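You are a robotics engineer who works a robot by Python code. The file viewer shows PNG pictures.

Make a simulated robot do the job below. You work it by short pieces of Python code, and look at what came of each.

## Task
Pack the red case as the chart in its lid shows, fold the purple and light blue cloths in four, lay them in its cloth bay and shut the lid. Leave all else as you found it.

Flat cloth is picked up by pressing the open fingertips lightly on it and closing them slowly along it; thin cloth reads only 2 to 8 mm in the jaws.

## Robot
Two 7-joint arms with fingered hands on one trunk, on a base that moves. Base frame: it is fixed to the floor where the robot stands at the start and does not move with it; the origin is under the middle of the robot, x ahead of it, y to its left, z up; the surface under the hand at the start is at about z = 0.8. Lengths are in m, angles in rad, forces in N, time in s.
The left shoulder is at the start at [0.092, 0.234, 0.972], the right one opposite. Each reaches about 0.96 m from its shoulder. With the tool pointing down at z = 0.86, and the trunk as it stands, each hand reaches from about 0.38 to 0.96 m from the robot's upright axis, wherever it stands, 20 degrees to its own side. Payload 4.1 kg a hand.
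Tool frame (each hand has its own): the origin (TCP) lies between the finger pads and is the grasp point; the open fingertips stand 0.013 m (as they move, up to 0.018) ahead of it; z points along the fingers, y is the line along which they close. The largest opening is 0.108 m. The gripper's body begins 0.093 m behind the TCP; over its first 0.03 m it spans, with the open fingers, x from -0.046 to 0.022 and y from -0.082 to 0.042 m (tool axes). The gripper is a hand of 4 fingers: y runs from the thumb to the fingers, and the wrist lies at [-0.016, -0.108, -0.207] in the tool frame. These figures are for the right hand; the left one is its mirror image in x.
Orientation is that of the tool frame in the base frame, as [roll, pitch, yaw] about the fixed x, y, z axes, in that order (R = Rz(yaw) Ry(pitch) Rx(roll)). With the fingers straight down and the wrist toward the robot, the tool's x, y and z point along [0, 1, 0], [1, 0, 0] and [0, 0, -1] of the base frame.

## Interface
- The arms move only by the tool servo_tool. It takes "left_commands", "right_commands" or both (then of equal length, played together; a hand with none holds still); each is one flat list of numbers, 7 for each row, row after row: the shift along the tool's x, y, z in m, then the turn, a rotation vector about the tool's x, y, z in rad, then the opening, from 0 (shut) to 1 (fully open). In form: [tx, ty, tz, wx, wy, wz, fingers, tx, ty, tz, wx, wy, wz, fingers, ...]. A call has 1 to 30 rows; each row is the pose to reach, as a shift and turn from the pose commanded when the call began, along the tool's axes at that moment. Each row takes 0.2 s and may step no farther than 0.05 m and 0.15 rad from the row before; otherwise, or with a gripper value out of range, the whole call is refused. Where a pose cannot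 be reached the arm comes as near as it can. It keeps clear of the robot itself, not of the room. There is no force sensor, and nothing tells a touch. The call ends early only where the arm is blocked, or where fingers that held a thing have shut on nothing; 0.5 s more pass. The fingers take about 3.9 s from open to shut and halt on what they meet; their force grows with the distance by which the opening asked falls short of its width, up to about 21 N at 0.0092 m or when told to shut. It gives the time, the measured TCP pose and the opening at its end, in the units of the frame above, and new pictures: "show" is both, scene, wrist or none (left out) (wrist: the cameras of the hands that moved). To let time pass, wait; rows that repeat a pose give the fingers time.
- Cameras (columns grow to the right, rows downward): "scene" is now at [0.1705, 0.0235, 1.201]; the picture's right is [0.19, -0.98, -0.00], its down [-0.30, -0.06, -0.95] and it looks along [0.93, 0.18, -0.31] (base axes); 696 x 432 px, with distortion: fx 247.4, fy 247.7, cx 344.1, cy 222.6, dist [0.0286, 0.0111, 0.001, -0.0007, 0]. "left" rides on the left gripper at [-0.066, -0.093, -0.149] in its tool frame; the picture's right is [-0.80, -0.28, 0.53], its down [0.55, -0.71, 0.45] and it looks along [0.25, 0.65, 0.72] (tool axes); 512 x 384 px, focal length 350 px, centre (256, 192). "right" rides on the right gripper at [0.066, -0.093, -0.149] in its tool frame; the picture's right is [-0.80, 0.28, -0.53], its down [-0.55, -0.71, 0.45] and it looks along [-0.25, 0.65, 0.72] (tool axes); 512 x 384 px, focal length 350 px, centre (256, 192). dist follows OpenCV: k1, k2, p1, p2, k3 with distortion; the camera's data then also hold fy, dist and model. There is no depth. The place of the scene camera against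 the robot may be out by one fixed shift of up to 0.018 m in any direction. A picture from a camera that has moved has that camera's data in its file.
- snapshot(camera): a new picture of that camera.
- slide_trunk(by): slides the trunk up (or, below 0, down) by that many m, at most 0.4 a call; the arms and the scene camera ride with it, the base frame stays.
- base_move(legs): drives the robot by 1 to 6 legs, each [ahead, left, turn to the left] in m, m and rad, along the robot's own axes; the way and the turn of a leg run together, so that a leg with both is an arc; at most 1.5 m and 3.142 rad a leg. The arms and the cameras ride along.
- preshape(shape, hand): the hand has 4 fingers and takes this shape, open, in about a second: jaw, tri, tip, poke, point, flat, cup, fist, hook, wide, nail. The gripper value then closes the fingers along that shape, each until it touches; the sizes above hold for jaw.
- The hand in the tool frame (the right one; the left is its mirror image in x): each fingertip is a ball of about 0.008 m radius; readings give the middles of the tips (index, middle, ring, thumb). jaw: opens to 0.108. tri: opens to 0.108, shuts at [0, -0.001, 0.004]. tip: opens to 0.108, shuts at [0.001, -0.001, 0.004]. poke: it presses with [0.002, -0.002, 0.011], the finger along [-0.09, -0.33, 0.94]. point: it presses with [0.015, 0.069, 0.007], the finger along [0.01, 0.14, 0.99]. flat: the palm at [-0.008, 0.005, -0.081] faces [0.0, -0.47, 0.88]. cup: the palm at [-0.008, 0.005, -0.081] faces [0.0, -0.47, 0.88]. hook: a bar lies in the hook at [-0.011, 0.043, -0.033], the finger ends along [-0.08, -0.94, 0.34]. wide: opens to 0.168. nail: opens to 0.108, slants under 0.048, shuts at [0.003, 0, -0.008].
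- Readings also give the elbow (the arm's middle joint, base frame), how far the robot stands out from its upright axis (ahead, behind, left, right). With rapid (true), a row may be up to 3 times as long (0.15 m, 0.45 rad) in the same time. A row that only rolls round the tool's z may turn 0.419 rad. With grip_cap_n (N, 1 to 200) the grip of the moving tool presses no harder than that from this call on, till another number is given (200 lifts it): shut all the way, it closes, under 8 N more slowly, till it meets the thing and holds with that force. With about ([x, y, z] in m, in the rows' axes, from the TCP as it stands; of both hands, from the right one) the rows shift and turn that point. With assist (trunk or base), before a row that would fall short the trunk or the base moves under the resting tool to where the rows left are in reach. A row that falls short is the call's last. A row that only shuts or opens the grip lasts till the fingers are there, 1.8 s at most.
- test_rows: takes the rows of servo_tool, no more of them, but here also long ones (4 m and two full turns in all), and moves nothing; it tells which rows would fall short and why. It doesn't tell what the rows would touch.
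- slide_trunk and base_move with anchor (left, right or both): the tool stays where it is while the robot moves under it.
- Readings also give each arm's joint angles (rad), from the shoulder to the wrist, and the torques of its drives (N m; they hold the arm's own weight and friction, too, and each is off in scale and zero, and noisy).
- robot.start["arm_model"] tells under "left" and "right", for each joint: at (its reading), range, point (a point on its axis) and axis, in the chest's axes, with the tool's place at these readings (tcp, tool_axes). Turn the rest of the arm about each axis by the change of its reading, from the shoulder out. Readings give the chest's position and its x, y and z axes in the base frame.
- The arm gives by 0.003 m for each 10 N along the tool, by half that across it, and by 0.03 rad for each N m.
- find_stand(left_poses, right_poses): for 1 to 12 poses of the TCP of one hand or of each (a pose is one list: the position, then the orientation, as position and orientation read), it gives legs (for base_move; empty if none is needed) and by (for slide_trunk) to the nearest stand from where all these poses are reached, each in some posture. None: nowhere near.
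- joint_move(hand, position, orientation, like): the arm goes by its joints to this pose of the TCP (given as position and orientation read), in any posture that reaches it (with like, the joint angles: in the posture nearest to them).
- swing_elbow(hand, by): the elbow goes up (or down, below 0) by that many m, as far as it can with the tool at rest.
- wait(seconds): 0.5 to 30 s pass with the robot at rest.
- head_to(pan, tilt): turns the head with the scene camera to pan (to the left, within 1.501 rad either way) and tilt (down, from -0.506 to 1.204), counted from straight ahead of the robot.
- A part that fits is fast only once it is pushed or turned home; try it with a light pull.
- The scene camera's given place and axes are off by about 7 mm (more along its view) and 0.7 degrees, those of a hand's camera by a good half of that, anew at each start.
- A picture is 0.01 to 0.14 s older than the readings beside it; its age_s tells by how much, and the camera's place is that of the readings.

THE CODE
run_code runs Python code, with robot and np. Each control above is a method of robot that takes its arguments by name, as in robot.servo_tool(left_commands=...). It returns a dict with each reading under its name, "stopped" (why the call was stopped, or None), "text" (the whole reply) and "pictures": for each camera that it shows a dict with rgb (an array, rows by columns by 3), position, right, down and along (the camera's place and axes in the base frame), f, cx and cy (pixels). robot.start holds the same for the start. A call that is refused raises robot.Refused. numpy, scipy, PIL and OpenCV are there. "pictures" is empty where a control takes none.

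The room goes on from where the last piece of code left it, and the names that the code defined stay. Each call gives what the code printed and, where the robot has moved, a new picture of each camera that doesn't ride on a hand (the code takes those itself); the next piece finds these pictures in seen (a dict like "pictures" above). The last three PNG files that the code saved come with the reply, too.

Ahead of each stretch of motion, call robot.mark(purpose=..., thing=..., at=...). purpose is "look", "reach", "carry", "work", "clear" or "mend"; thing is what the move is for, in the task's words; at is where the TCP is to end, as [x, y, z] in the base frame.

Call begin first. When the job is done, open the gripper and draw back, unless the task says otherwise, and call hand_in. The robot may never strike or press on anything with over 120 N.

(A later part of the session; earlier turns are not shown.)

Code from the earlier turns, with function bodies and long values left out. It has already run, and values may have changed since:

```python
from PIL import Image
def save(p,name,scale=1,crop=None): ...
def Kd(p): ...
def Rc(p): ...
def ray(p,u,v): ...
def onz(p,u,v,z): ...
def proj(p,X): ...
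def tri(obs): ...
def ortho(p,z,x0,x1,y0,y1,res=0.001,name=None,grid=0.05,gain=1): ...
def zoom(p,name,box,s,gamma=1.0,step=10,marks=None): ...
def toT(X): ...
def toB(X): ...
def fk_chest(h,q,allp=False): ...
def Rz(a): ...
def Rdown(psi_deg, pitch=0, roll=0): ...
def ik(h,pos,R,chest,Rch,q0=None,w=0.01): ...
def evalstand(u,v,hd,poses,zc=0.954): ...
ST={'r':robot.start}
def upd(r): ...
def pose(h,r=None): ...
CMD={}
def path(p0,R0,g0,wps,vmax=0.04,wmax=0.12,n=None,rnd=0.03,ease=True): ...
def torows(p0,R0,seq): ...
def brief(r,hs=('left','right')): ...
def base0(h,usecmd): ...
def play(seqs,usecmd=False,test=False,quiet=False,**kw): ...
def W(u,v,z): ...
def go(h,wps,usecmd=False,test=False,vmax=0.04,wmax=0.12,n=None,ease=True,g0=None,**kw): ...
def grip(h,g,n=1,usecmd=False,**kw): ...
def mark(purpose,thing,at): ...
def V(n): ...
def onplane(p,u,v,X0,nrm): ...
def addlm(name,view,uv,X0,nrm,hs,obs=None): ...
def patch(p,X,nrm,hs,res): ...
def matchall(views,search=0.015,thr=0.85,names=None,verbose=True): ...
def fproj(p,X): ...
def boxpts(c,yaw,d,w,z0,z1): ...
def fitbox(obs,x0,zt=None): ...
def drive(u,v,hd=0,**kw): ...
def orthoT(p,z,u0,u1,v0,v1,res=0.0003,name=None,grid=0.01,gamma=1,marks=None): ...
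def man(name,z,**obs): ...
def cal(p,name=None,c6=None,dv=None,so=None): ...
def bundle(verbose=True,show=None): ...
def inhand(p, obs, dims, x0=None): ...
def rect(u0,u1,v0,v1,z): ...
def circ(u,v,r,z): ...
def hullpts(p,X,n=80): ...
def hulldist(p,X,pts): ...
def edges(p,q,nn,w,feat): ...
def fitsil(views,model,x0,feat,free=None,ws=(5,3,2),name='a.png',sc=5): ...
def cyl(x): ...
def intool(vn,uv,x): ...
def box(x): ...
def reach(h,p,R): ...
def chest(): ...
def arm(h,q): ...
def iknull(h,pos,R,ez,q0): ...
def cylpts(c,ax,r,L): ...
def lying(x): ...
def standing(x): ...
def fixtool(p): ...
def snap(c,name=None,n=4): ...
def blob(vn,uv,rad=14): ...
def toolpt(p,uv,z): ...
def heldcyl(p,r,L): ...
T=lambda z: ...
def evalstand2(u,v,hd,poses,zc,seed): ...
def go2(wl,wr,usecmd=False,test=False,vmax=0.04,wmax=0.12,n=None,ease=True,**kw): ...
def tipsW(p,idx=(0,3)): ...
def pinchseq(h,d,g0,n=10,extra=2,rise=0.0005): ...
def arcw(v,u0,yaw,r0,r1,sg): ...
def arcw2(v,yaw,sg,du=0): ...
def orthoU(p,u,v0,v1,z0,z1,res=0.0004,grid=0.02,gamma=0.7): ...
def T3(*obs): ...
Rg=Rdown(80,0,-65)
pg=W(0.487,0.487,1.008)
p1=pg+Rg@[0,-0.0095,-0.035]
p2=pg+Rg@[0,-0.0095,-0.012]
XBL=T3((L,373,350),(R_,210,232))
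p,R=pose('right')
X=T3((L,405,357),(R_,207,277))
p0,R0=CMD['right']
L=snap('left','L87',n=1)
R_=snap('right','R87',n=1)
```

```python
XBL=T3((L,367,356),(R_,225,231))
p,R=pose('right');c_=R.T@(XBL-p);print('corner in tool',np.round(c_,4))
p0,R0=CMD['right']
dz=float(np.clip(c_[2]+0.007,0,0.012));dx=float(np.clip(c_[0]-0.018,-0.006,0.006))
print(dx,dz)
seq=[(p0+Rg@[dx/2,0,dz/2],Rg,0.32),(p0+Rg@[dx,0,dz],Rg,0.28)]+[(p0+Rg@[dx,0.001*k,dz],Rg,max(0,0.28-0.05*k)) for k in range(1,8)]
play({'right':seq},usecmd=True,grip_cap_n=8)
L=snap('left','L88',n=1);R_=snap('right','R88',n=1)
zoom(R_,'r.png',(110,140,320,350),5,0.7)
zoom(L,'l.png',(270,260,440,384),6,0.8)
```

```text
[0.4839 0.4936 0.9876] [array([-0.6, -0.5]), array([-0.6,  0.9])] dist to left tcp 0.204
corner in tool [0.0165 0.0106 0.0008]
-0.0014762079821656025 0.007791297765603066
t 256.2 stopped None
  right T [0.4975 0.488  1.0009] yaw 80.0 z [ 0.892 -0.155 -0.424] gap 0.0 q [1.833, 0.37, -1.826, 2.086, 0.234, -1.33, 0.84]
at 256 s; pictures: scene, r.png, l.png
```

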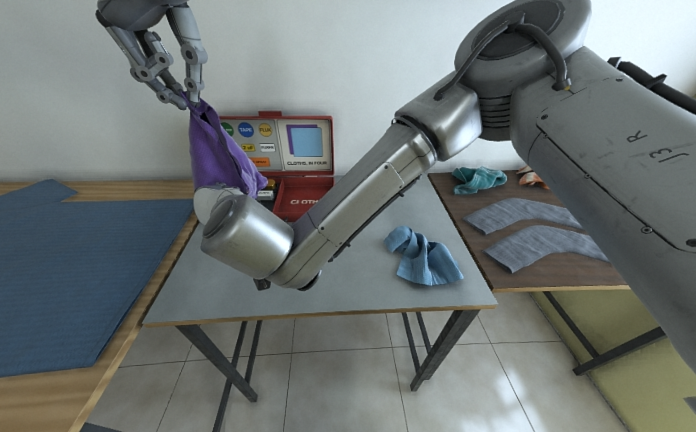

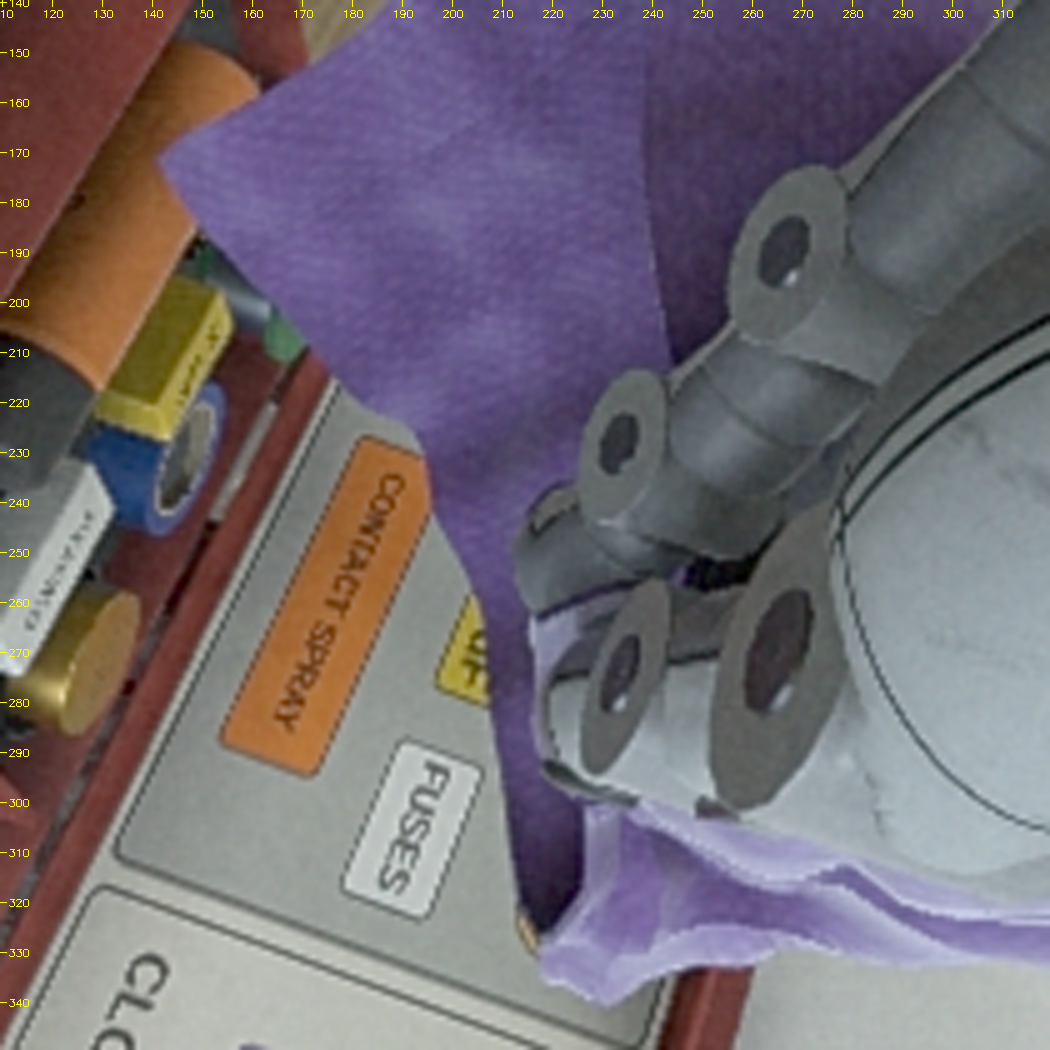

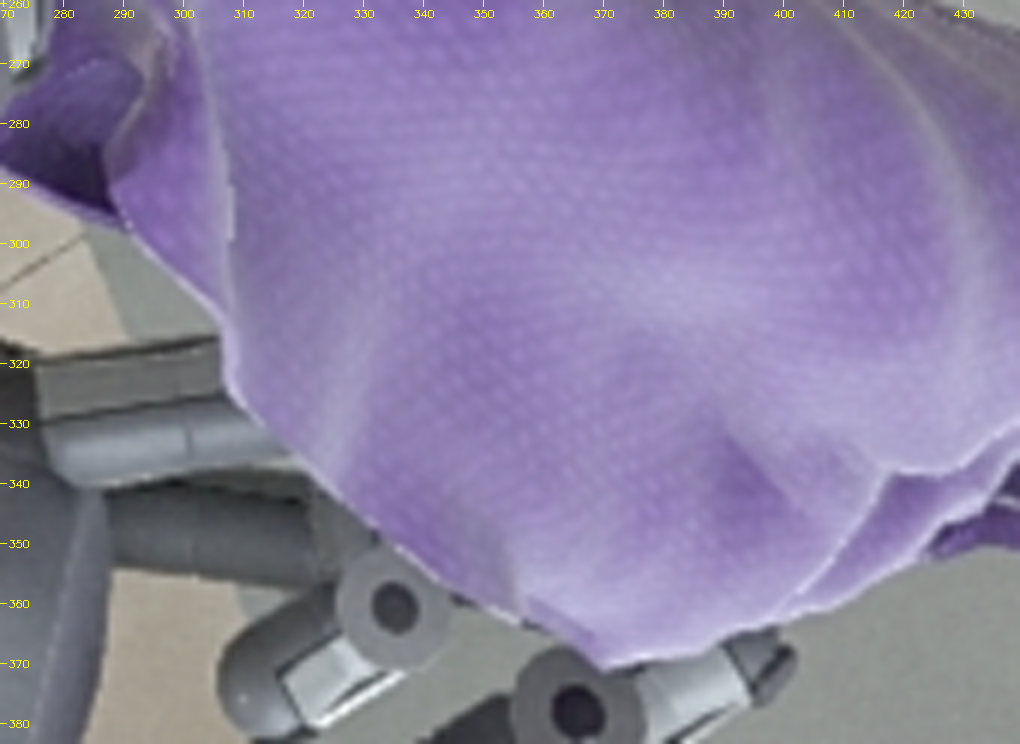

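```python
mark('mend','purple cloth',W(0.495,0.39,1.075))
pl0,Rl0=CMD['left'];pr0,Rr0=CMD['right']
N=20;sl=[];sr=[]
def sm(t): return t*t*(3-2*t)
a0=toT(pl0);b0=toT(pr0);c0=(a0+b0)/2;d0=a0-b0
for k in range(1,N+1):
    s=sm(k/N)*0.7+0.3*k/N
    ang=np.pi/2*s**1.25
    dist=np.linalg.norm(d0)+(0.207-np.linalg.norm(d0))*s
    d=np.array([np.sin(ang)*1,d0[1]/np.linalg.norm(d0)*(1-s),np.cos(ang)+0.04*s]);d=d/np.linalg.norm(d)*dist
    c=c0+(np.array([0.495,0.39,1.075])-c0)*np.array([s,s**2,s])
    sl.append((toB(c+d/2),Rdown(88-178*min(1,s*1.1)),0));sr.append((toB(c-d/2),Rdown(80+10*s,0,-65+77*s**1.25),0))
print(toT(sl[-1][0]),toT(sr[-1][0]))
r=play({'left':sl,'right':sr},usecmd=True,test=True)
```

```text
[0.5984 0.39   1.0791] [0.3916 0.39   1.0709]
20 rows: every row is in reach
left fingertips at the last pose, as now bent (base frame): [[0.696, 0.098, 1.074], [0.715, 0.092, 1.075], [0.735, 0.095, 1.149], [0.709, 0.109, 1.076]]
right fingertips at the last pose, as now bent (base frame): [[0.51, 0.195, 1.069], [0.527, 0.188, 1.064], [0.55, 0.165, 1.125], [0.513, 0.181, 1.067]]
at 257 s; pictures: scene
```

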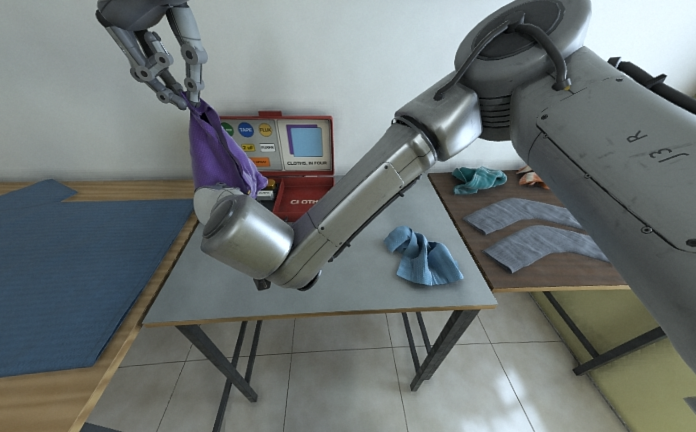

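```python
play({'left':sl,'right':sr},usecmd=True,rapid=True)
L=snap('left','L89',n=1);R_=snap('right','R89',n=1);S=snap('scene','S89',n=1)
Image.fromarray(np.hstack([L['rgb'],R_['rgb']])).resize((1536,576),Image.LANCZOS).save('p.png')
zoom(S,'z.png',(200,110,400,330),4.5,0.7)
```

```text
t 262.0 stopped None
  left T [0.6004 0.39   1.078 ] yaw -89.6 z [-0.003  0.002 -1.   ] gap 0.0047 q [1.758, 0.899, -1.36, 1.456, 2.281, -1.148, -0.703]
  right T [0.3916 0.3889 1.0702] yaw 90.1 z [-0.207  0.006 -0.978] gap 0.0 q [1.84, 0.836, -1.335, 2.016, 2.189, -0.85, -0.045]
at 262 s; pictures: scene, p.png, z.png
```

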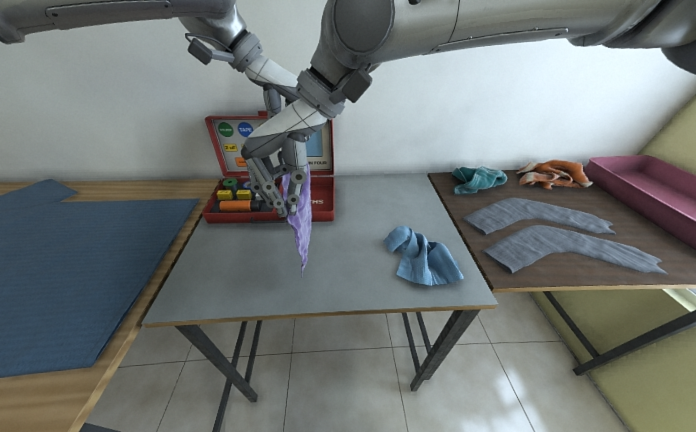

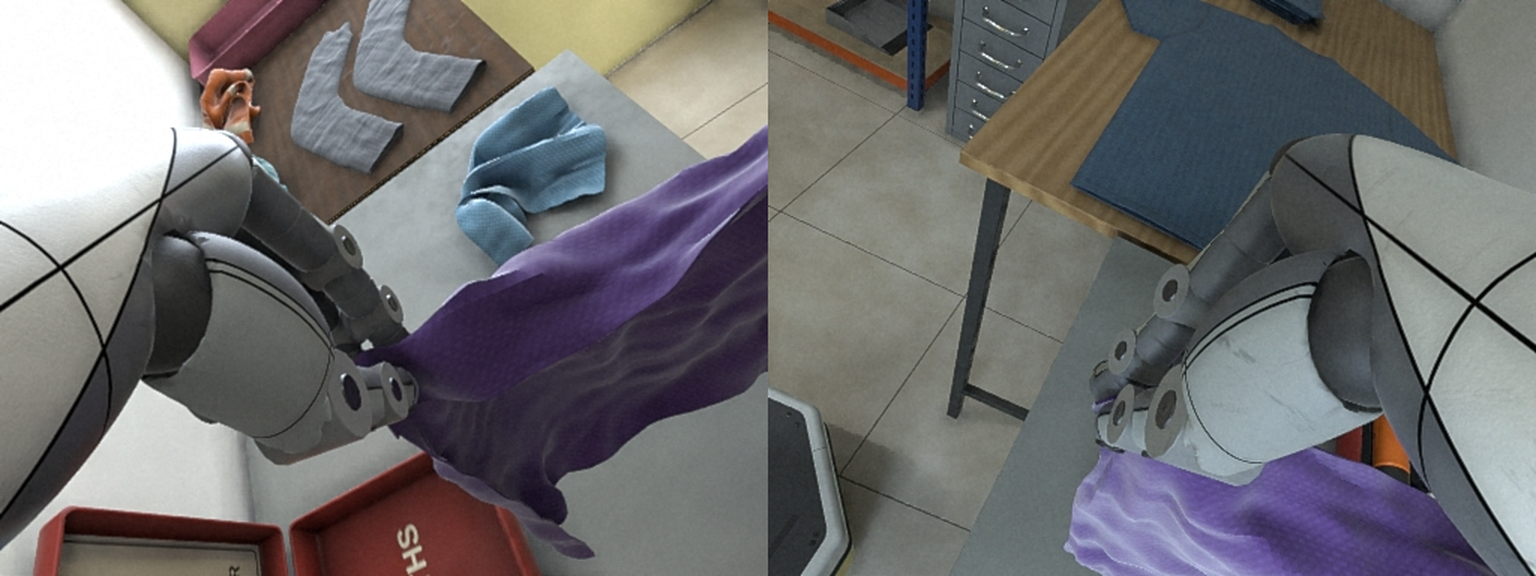

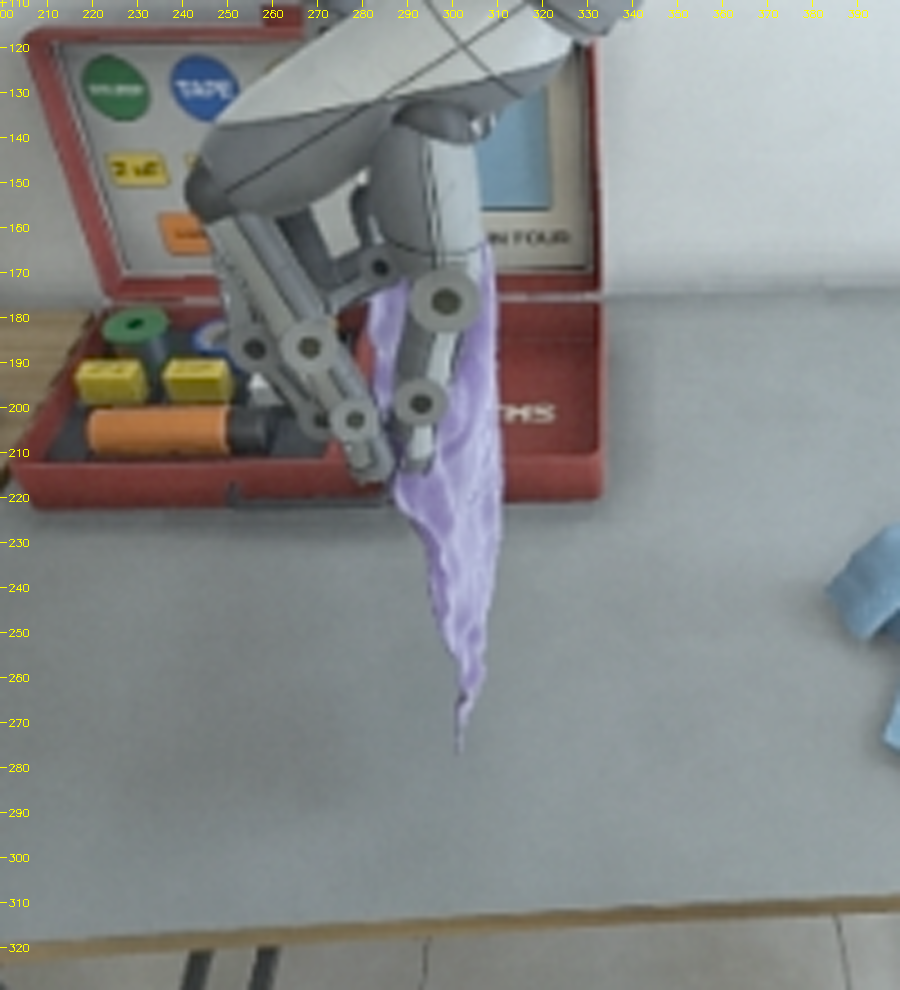

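```python
zoom(L,'l.png',(230,170,512,384),4,0.55)
zoom(R_,'r.png',(170,250,512,384),3.5,0.8)
zoom(S,'z.png',(260,160,330,285),9,0.7,step=5)
T3((S,301.5,277),(R_,197,365))
for px in [(393,368),(375,345),(365,320),(430,285),(511,247)]:
    print(px,[(z,np.round(toT(onz(L,*px,z))[:2],3),np.round(proj(S,onz(L,*px,z))[0])) for z in (0.90,0.87,0.85)])
```

```text
[0.4218 0.3884 0.8402] [array([-0.8, -0.2]), array([-1. ,  1.8])] dist to left tcp 0.297
(393, 368) [(0.9, array([0.596, 0.438]), array([284., 208.])), (0.87, array([0.601, 0.434]), array([288., 215.])), (0.85, array([0.605, 0.431]), array([290., 219.]))]
(375, 345) [(0.9, array([0.6  , 0.418]), array([292., 206.])), (0.87, array([0.606, 0.411]), array([297., 213.])), (0.85, array([0.61 , 0.407]), array([299., 218.]))]
(365, 320) [(0.9, array([0.598, 0.396]), array([301., 207.])), (0.87, array([0.604, 0.387]), array([305., 214.])), (0.85, array([0.608, 0.382]), array([308., 218.]))]
(430, 285) [(0.9, array([0.535, 0.395]), array([299., 223.])), (0.87, array([0.535, 0.386]), array([304., 232.])), (0.85, array([0.535, 0.38 ]), array([307., 237.]))]
(511, 247) [(0.9, array([0.467, 0.397]), array([295., 244.])), (0.87, array([0.46 , 0.389]), array([300., 255.])), (0.85, array([0.456, 0.383]), array([304., 262.]))]
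at 262 s; pictures: l.png, r.png, z.png
```

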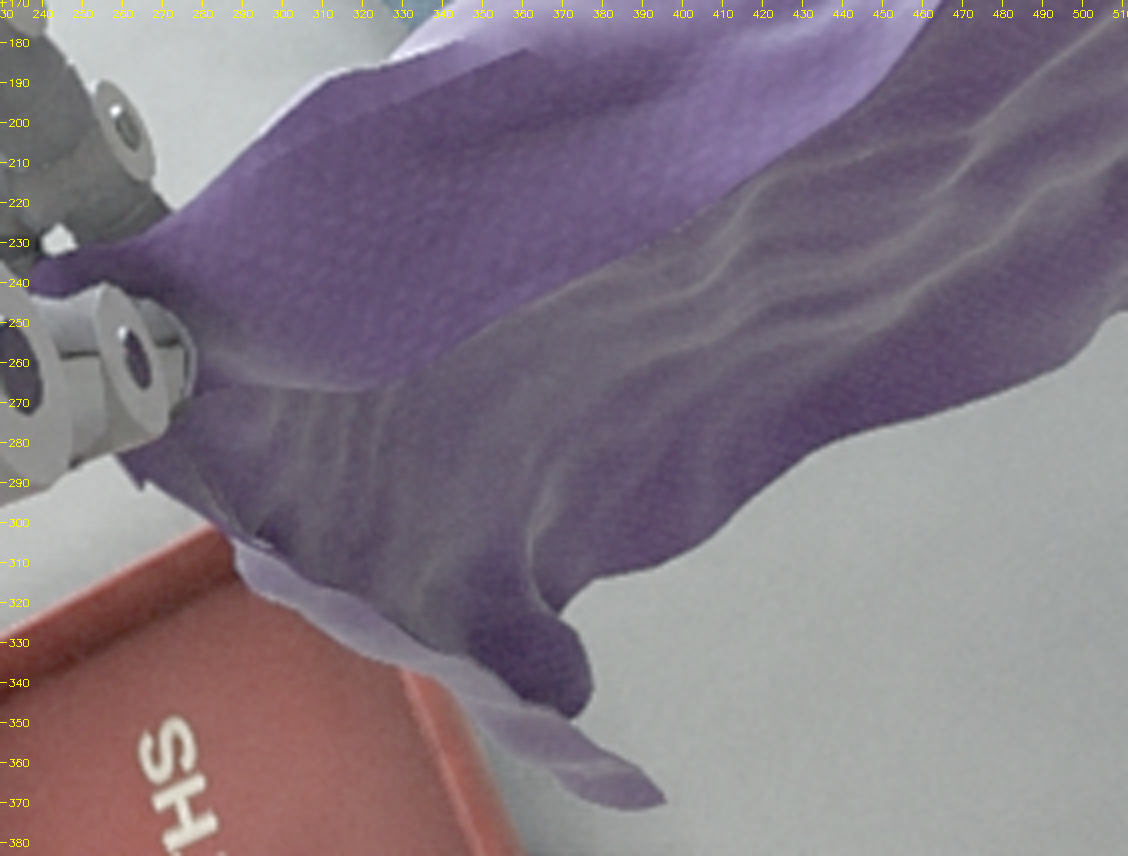

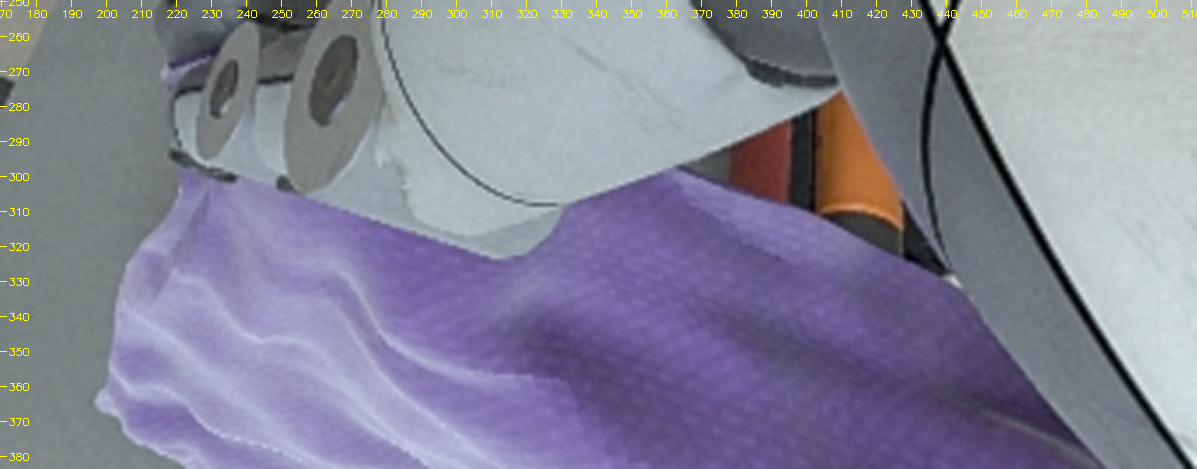

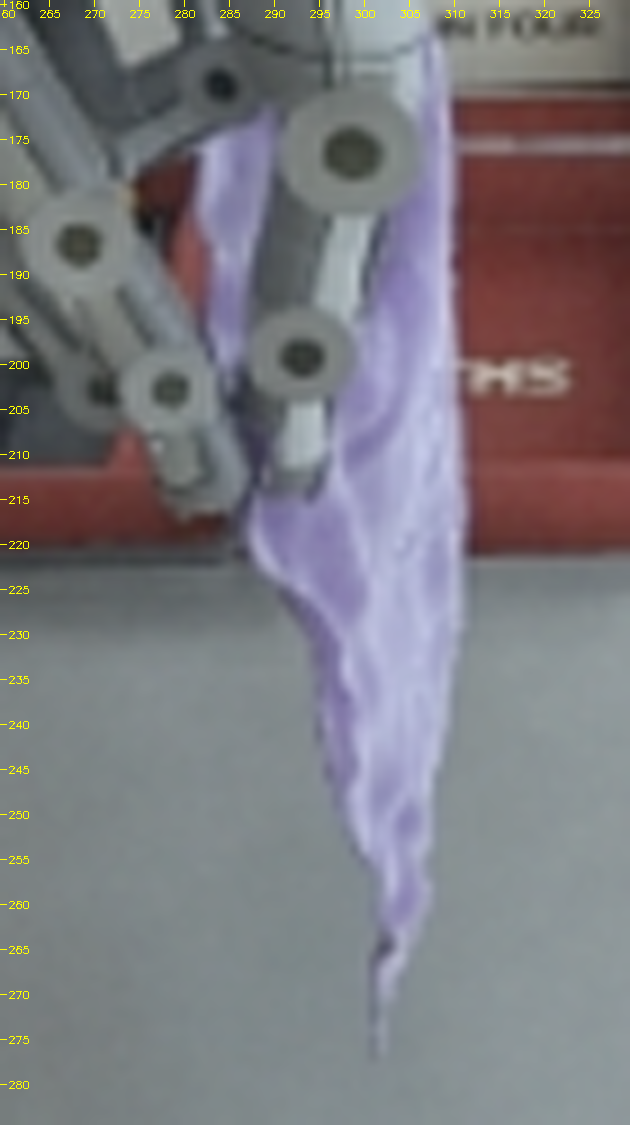

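```python
mark('mend','purple cloth',W(0.49,0.50,0.85))
RLy=Rdown(-90);RRy=Rdown(90,0,12)
Pl=[(0.66,0.25,1.045),(0.658,0.245,1.010),(0.606,0.272,0.987),(0.596,0.41,0.87),(0.596,0.47,0.853)]
dr=[(-0.206,0,0.014),(-0.206,0,0.02),(-0.206,0.0,0.02),(-0.206,0.012,0.01),(-0.206,0.02,-0.005)]
vm=[0.035,0.02,0.018,0.028,0.025]
wl=[(W(*p),RLy,0,v) for p,v in zip(Pl,vm)];wr=[(W(*(np.array(p)+d)),RRy,0,v) for p,d,v in zip(Pl,dr,vm)]
r=go2(wl,wr,usecmd=True,test=True)
```

```text
21 rows: every row is in reach
left fingertips at the last pose, as now bent (base frame): [[0.727, 0.172, 0.848], [0.745, 0.166, 0.849], [0.765, 0.169, 0.923], [0.74, 0.183, 0.85]]
right fingertips at the last pose, as now bent (base frame): [[0.551, 0.285, 0.847], [0.568, 0.278, 0.842], [0.595, 0.26, 0.912], [0.553, 0.272, 0.843]]
at 263 s; pictures: scene
```

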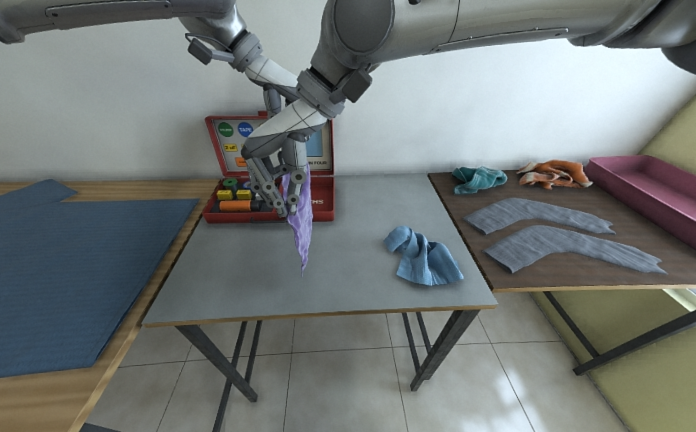

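```python
Pl=[(0.635,0.275,1.072),(0.66,0.25,1.04),(0.658,0.245,1.010),(0.606,0.272,0.987),(0.596,0.41,0.87),(0.596,0.47,0.853)]
dr=[(-0.207,0,0.005),(-0.206,0,0.016),(-0.206,0,0.02),(-0.206,0.0,0.02),(-0.206,0.012,0.01),(-0.206,0.02,-0.005)]
vm=[0.028,0.016,0.012,0.016,0.028,0.025]
wl=[(W(*p),RLy,0,v) for p,v in zip(Pl,vm)];wr=[(W(*(np.array(p)+d)),RRy,0,v) for p,d,v in zip(Pl,dr,vm)]
go2(wl,wr,usecmd=True)
L=snap('left','L90',n=1);R_=snap('right','R90',n=1);S=snap('scene','S90',n=1)
Image.fromarray(np.hstack([L['rgb'],R_['rgb']])).resize((1536,576),Image.LANCZOS).save('p.png')
zoom(S,'z.png',(220,170,420,330),5,0.7)
```

```text
t 268.9 stopped None
  left T [0.5968 0.4711 0.8519] yaw -89.6 z [-0.003 -0.    -1.   ] gap 0.0047 q [1.429, 0.949, -1.478, 1.538, 2.175, -0.894, -0.944]
  right T [0.39   0.4895 0.8479] yaw 90.0 z [-0.207  0.002 -0.978] gap 0.0 q [1.628, 0.452, -1.641, 1.878, 1.677, -0.529, 0.152]
at 269 s; pictures: scene, p.png, z.png
```

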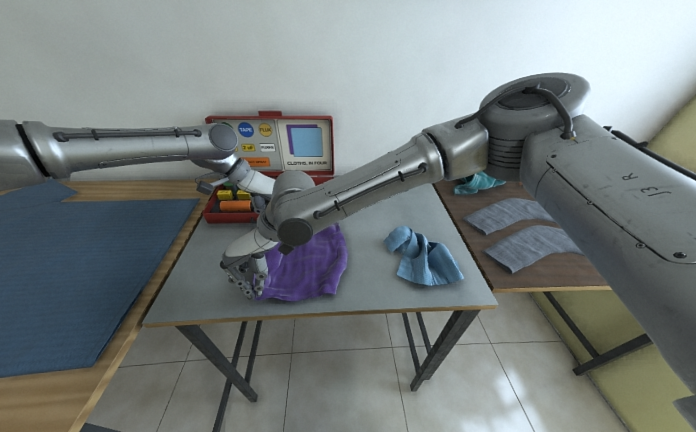

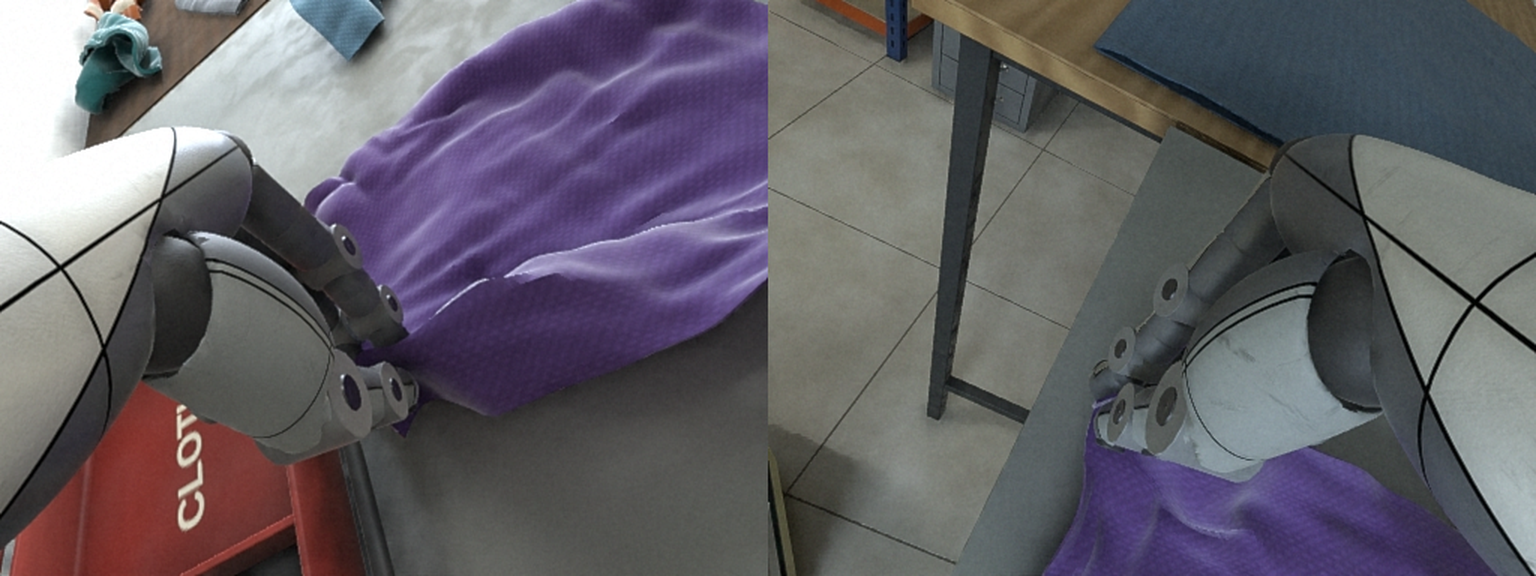

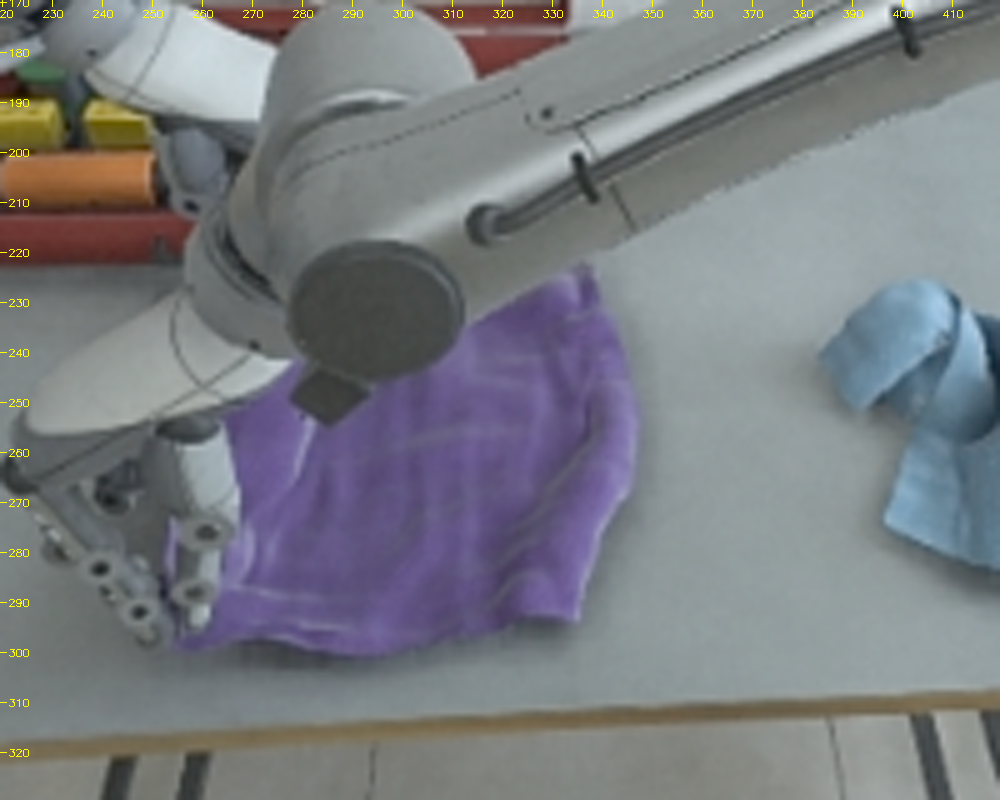

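```python
S=snap('scene','S90',n=6);L=snap('left','L90',n=3)
a=orthoT(S,0.806,0.36,0.68,0.22,0.54,0.0004,gamma=0.7,grid=0.02);b=orthoT(L,0.806,0.36,0.68,0.22,0.54,0.0004,gamma=0.8,grid=0.02)
Image.fromarray(np.hstack([a,b])).save('o.png')
zoom(L,'l.png',(190,0,450,170),5,0.8)
zoom(S,'z.png',(295,215,360,305),11,0.7,step=5)
```

```text
at 269 s; pictures: o.png, l.png, z.png
```

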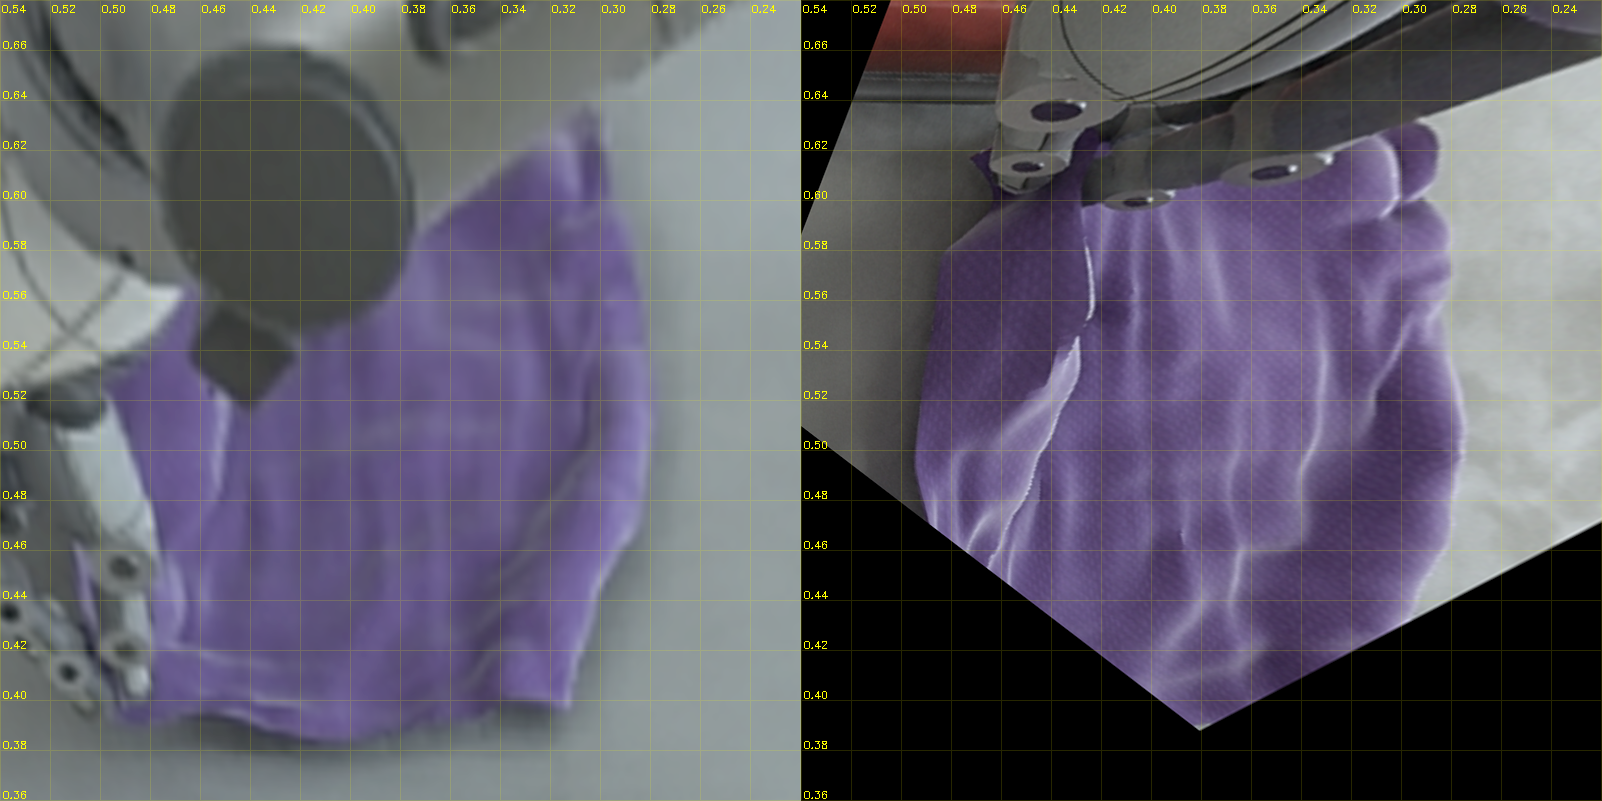

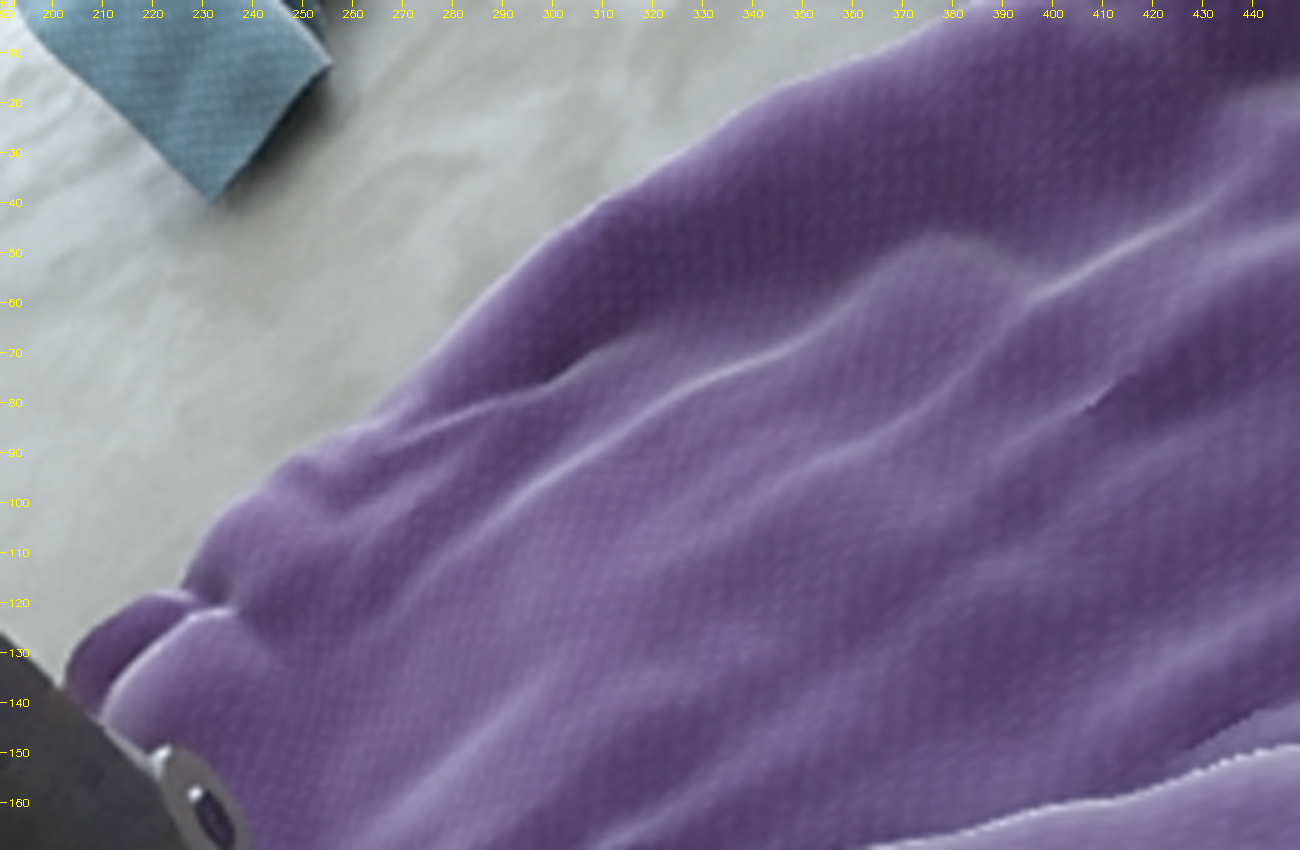

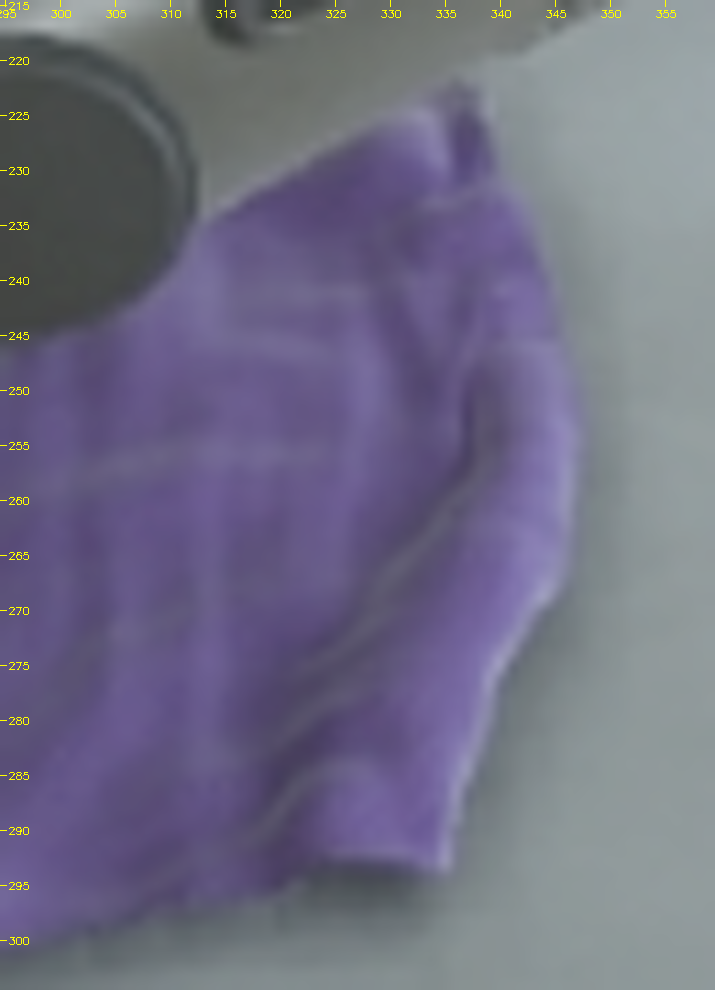

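```python
mark('mend','purple cloth',W(0.49,0.62,1.06))
Pl=[(0.596,0.52,0.93),(0.596,0.60,1.03),(0.596,0.635,1.05)]
dr=[(-0.206,0.01,0.005),(-0.207,0,0.016),(-0.207,0,0.018)]
vm=[0.035,0.035,0.022]
wl=[(W(*p),RLy,0,v) for p,v in zip(Pl,vm)];wr=[(W(*(np.array(p)+d)),RRy,0,v) for p,d,v in zip(Pl,dr,vm)]
r=go2(wl,wr,usecmd=True,test=True)
if 'every row' in r['text']:
    go2(wl,wr,usecmd=True)
    L=snap('left','L91',n=1);R_=snap('right','R91',n=1);S=snap('scene','S91',n=1)
    Image.fromarray(np.hstack([L['rgb'],R_['rgb']])).resize((1536,576),Image.LANCZOS).save('p.png')
    zoom(S,'z.png',(80,130,280,330),5,0.7)
```

```text
10 rows: every row is in reach
left fingertips at the last pose, as now bent (base frame): [[0.796, 0.322, 1.046], [0.814, 0.316, 1.047], [0.835, 0.318, 1.121], [0.809, 0.332, 1.048]]
right fingertips at the last pose, as now bent (base frame): [[0.611, 0.416, 1.067], [0.628, 0.409, 1.063], [0.655, 0.391, 1.132], [0.613, 0.403, 1.064]]
t 272.2 stopped None
  left T [0.5964 0.6354 1.0491] yaw -89.6 z [-0.003 -0.    -1.   ] gap 0.0047 q [1.595, 1.211, -1.328, 1.337, 2.368, -1.398, -1.107]
  right T [0.3895 0.6338 1.0683] yaw 90.0 z [-0.207  0.002 -0.978] gap 0.0 q [1.923, 0.209, -1.265, 1.433, 2.042, -0.915, 0.07]
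at 272 s; pictures: scene, p.png, z.png
```

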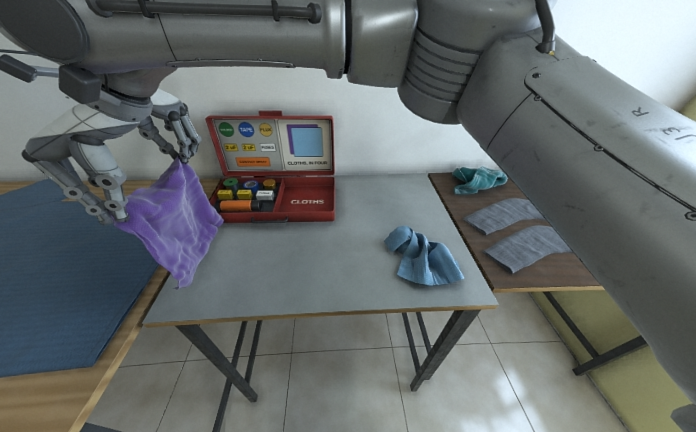

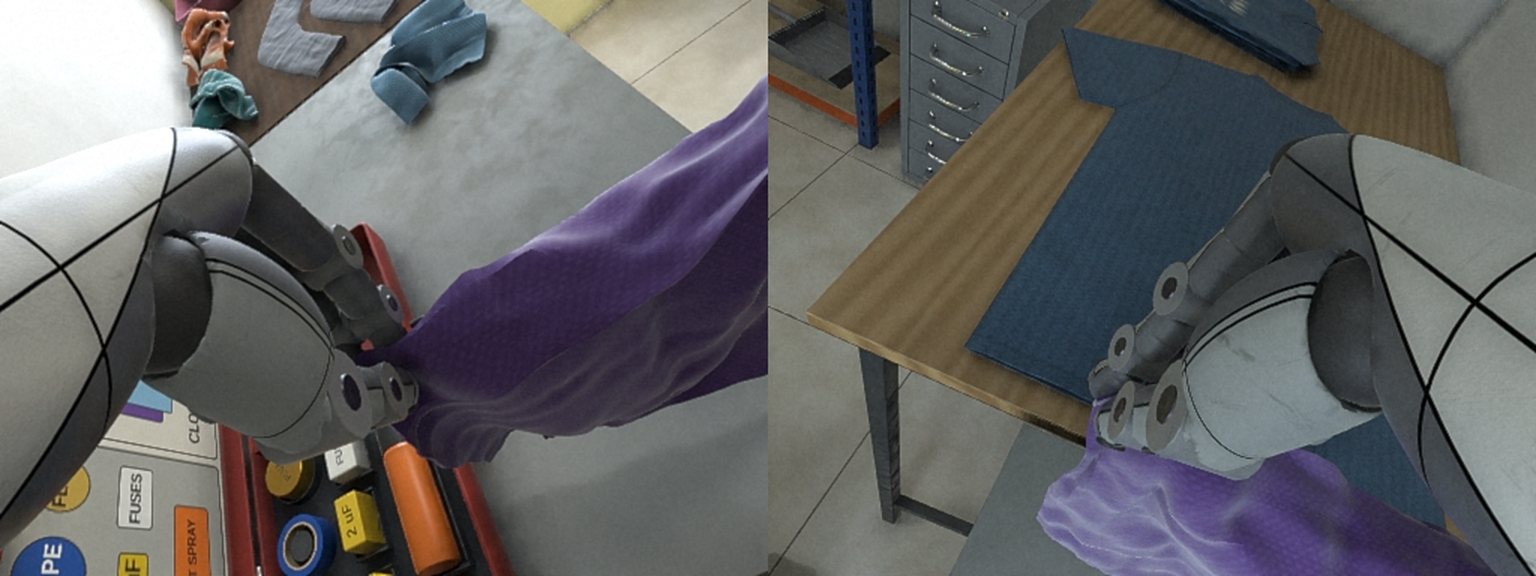

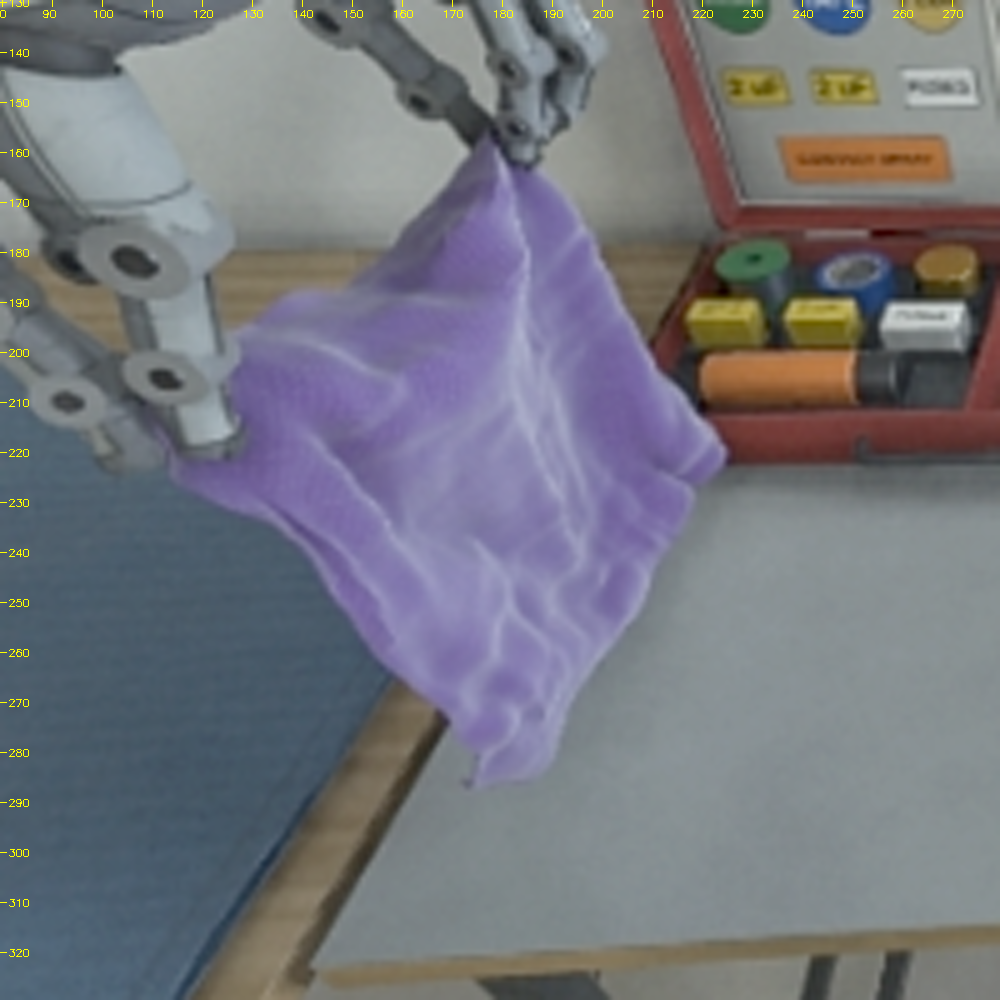

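```python
mark('carry','purple cloth',W(0.485,0.38,0.825))
Pl=[(0.589,0.575,1.008),(0.589,0.43,0.875),(0.589,0.385,0.828)]
dr=[(-0.207,0,0.018),(-0.207,-0.008,0.010),(-0.206,-0.02,-0.002)]
vm=[0.03,0.03,0.02]
wl=[(W(*p),RLy,0,v) for p,v in zip(Pl,vm)];wr=[(W(*(np.array(p)+d)),RRy,0,v) for p,d,v in zip(Pl,dr,vm)]
r=go2(wl,wr,usecmd=True,test=True)
if 'every row' in r['text']:
    go2(wl,wr,usecmd=True)
    L=snap('left','L92',n=1);R_=snap('right','R92',n=1);S=snap('scene','S92',n=3)
    Image.fromarray(np.hstack([L['rgb'],R_['rgb']])).resize((1536,576),Image.LANCZOS).save('p.png')
    zoom(S,'z.png',(160,170,360,330),5,0.7)
    orthoT(S,0.806,0.35,0.67,0.30,0.68,0.0004,'o.png',gamma=0.7,grid=0.02)
```

```text
15 rows: every row is in reach
left fingertips at the last pose, as now bent (base frame): [[0.685, 0.098, 0.823], [0.703, 0.092, 0.824], [0.723, 0.095, 0.898], [0.698, 0.109, 0.825]]
right fingertips at the last pose, as now bent (base frame): [[0.491, 0.176, 0.824], [0.508, 0.169, 0.819], [0.536, 0.149, 0.89], [0.494, 0.162, 0.821]]
t 276.9 stopped None
  left T [0.5897 0.3856 0.8276] yaw -89.6 z [-0.003 -0.    -1.   ] gap 0.0047 q [1.457, 0.806, -1.532, 1.555, 2.082, -0.775, -0.787]
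  right T [0.3831 0.3642 0.8258] yaw 90.0 z [-0.207  0.002 -0.978] gap 0.0 q [1.539, 0.74, -1.696, 2.108, 1.634, -0.504, 0.047]
at 277 s; pictures: scene, p.png, z.png, o.png
```

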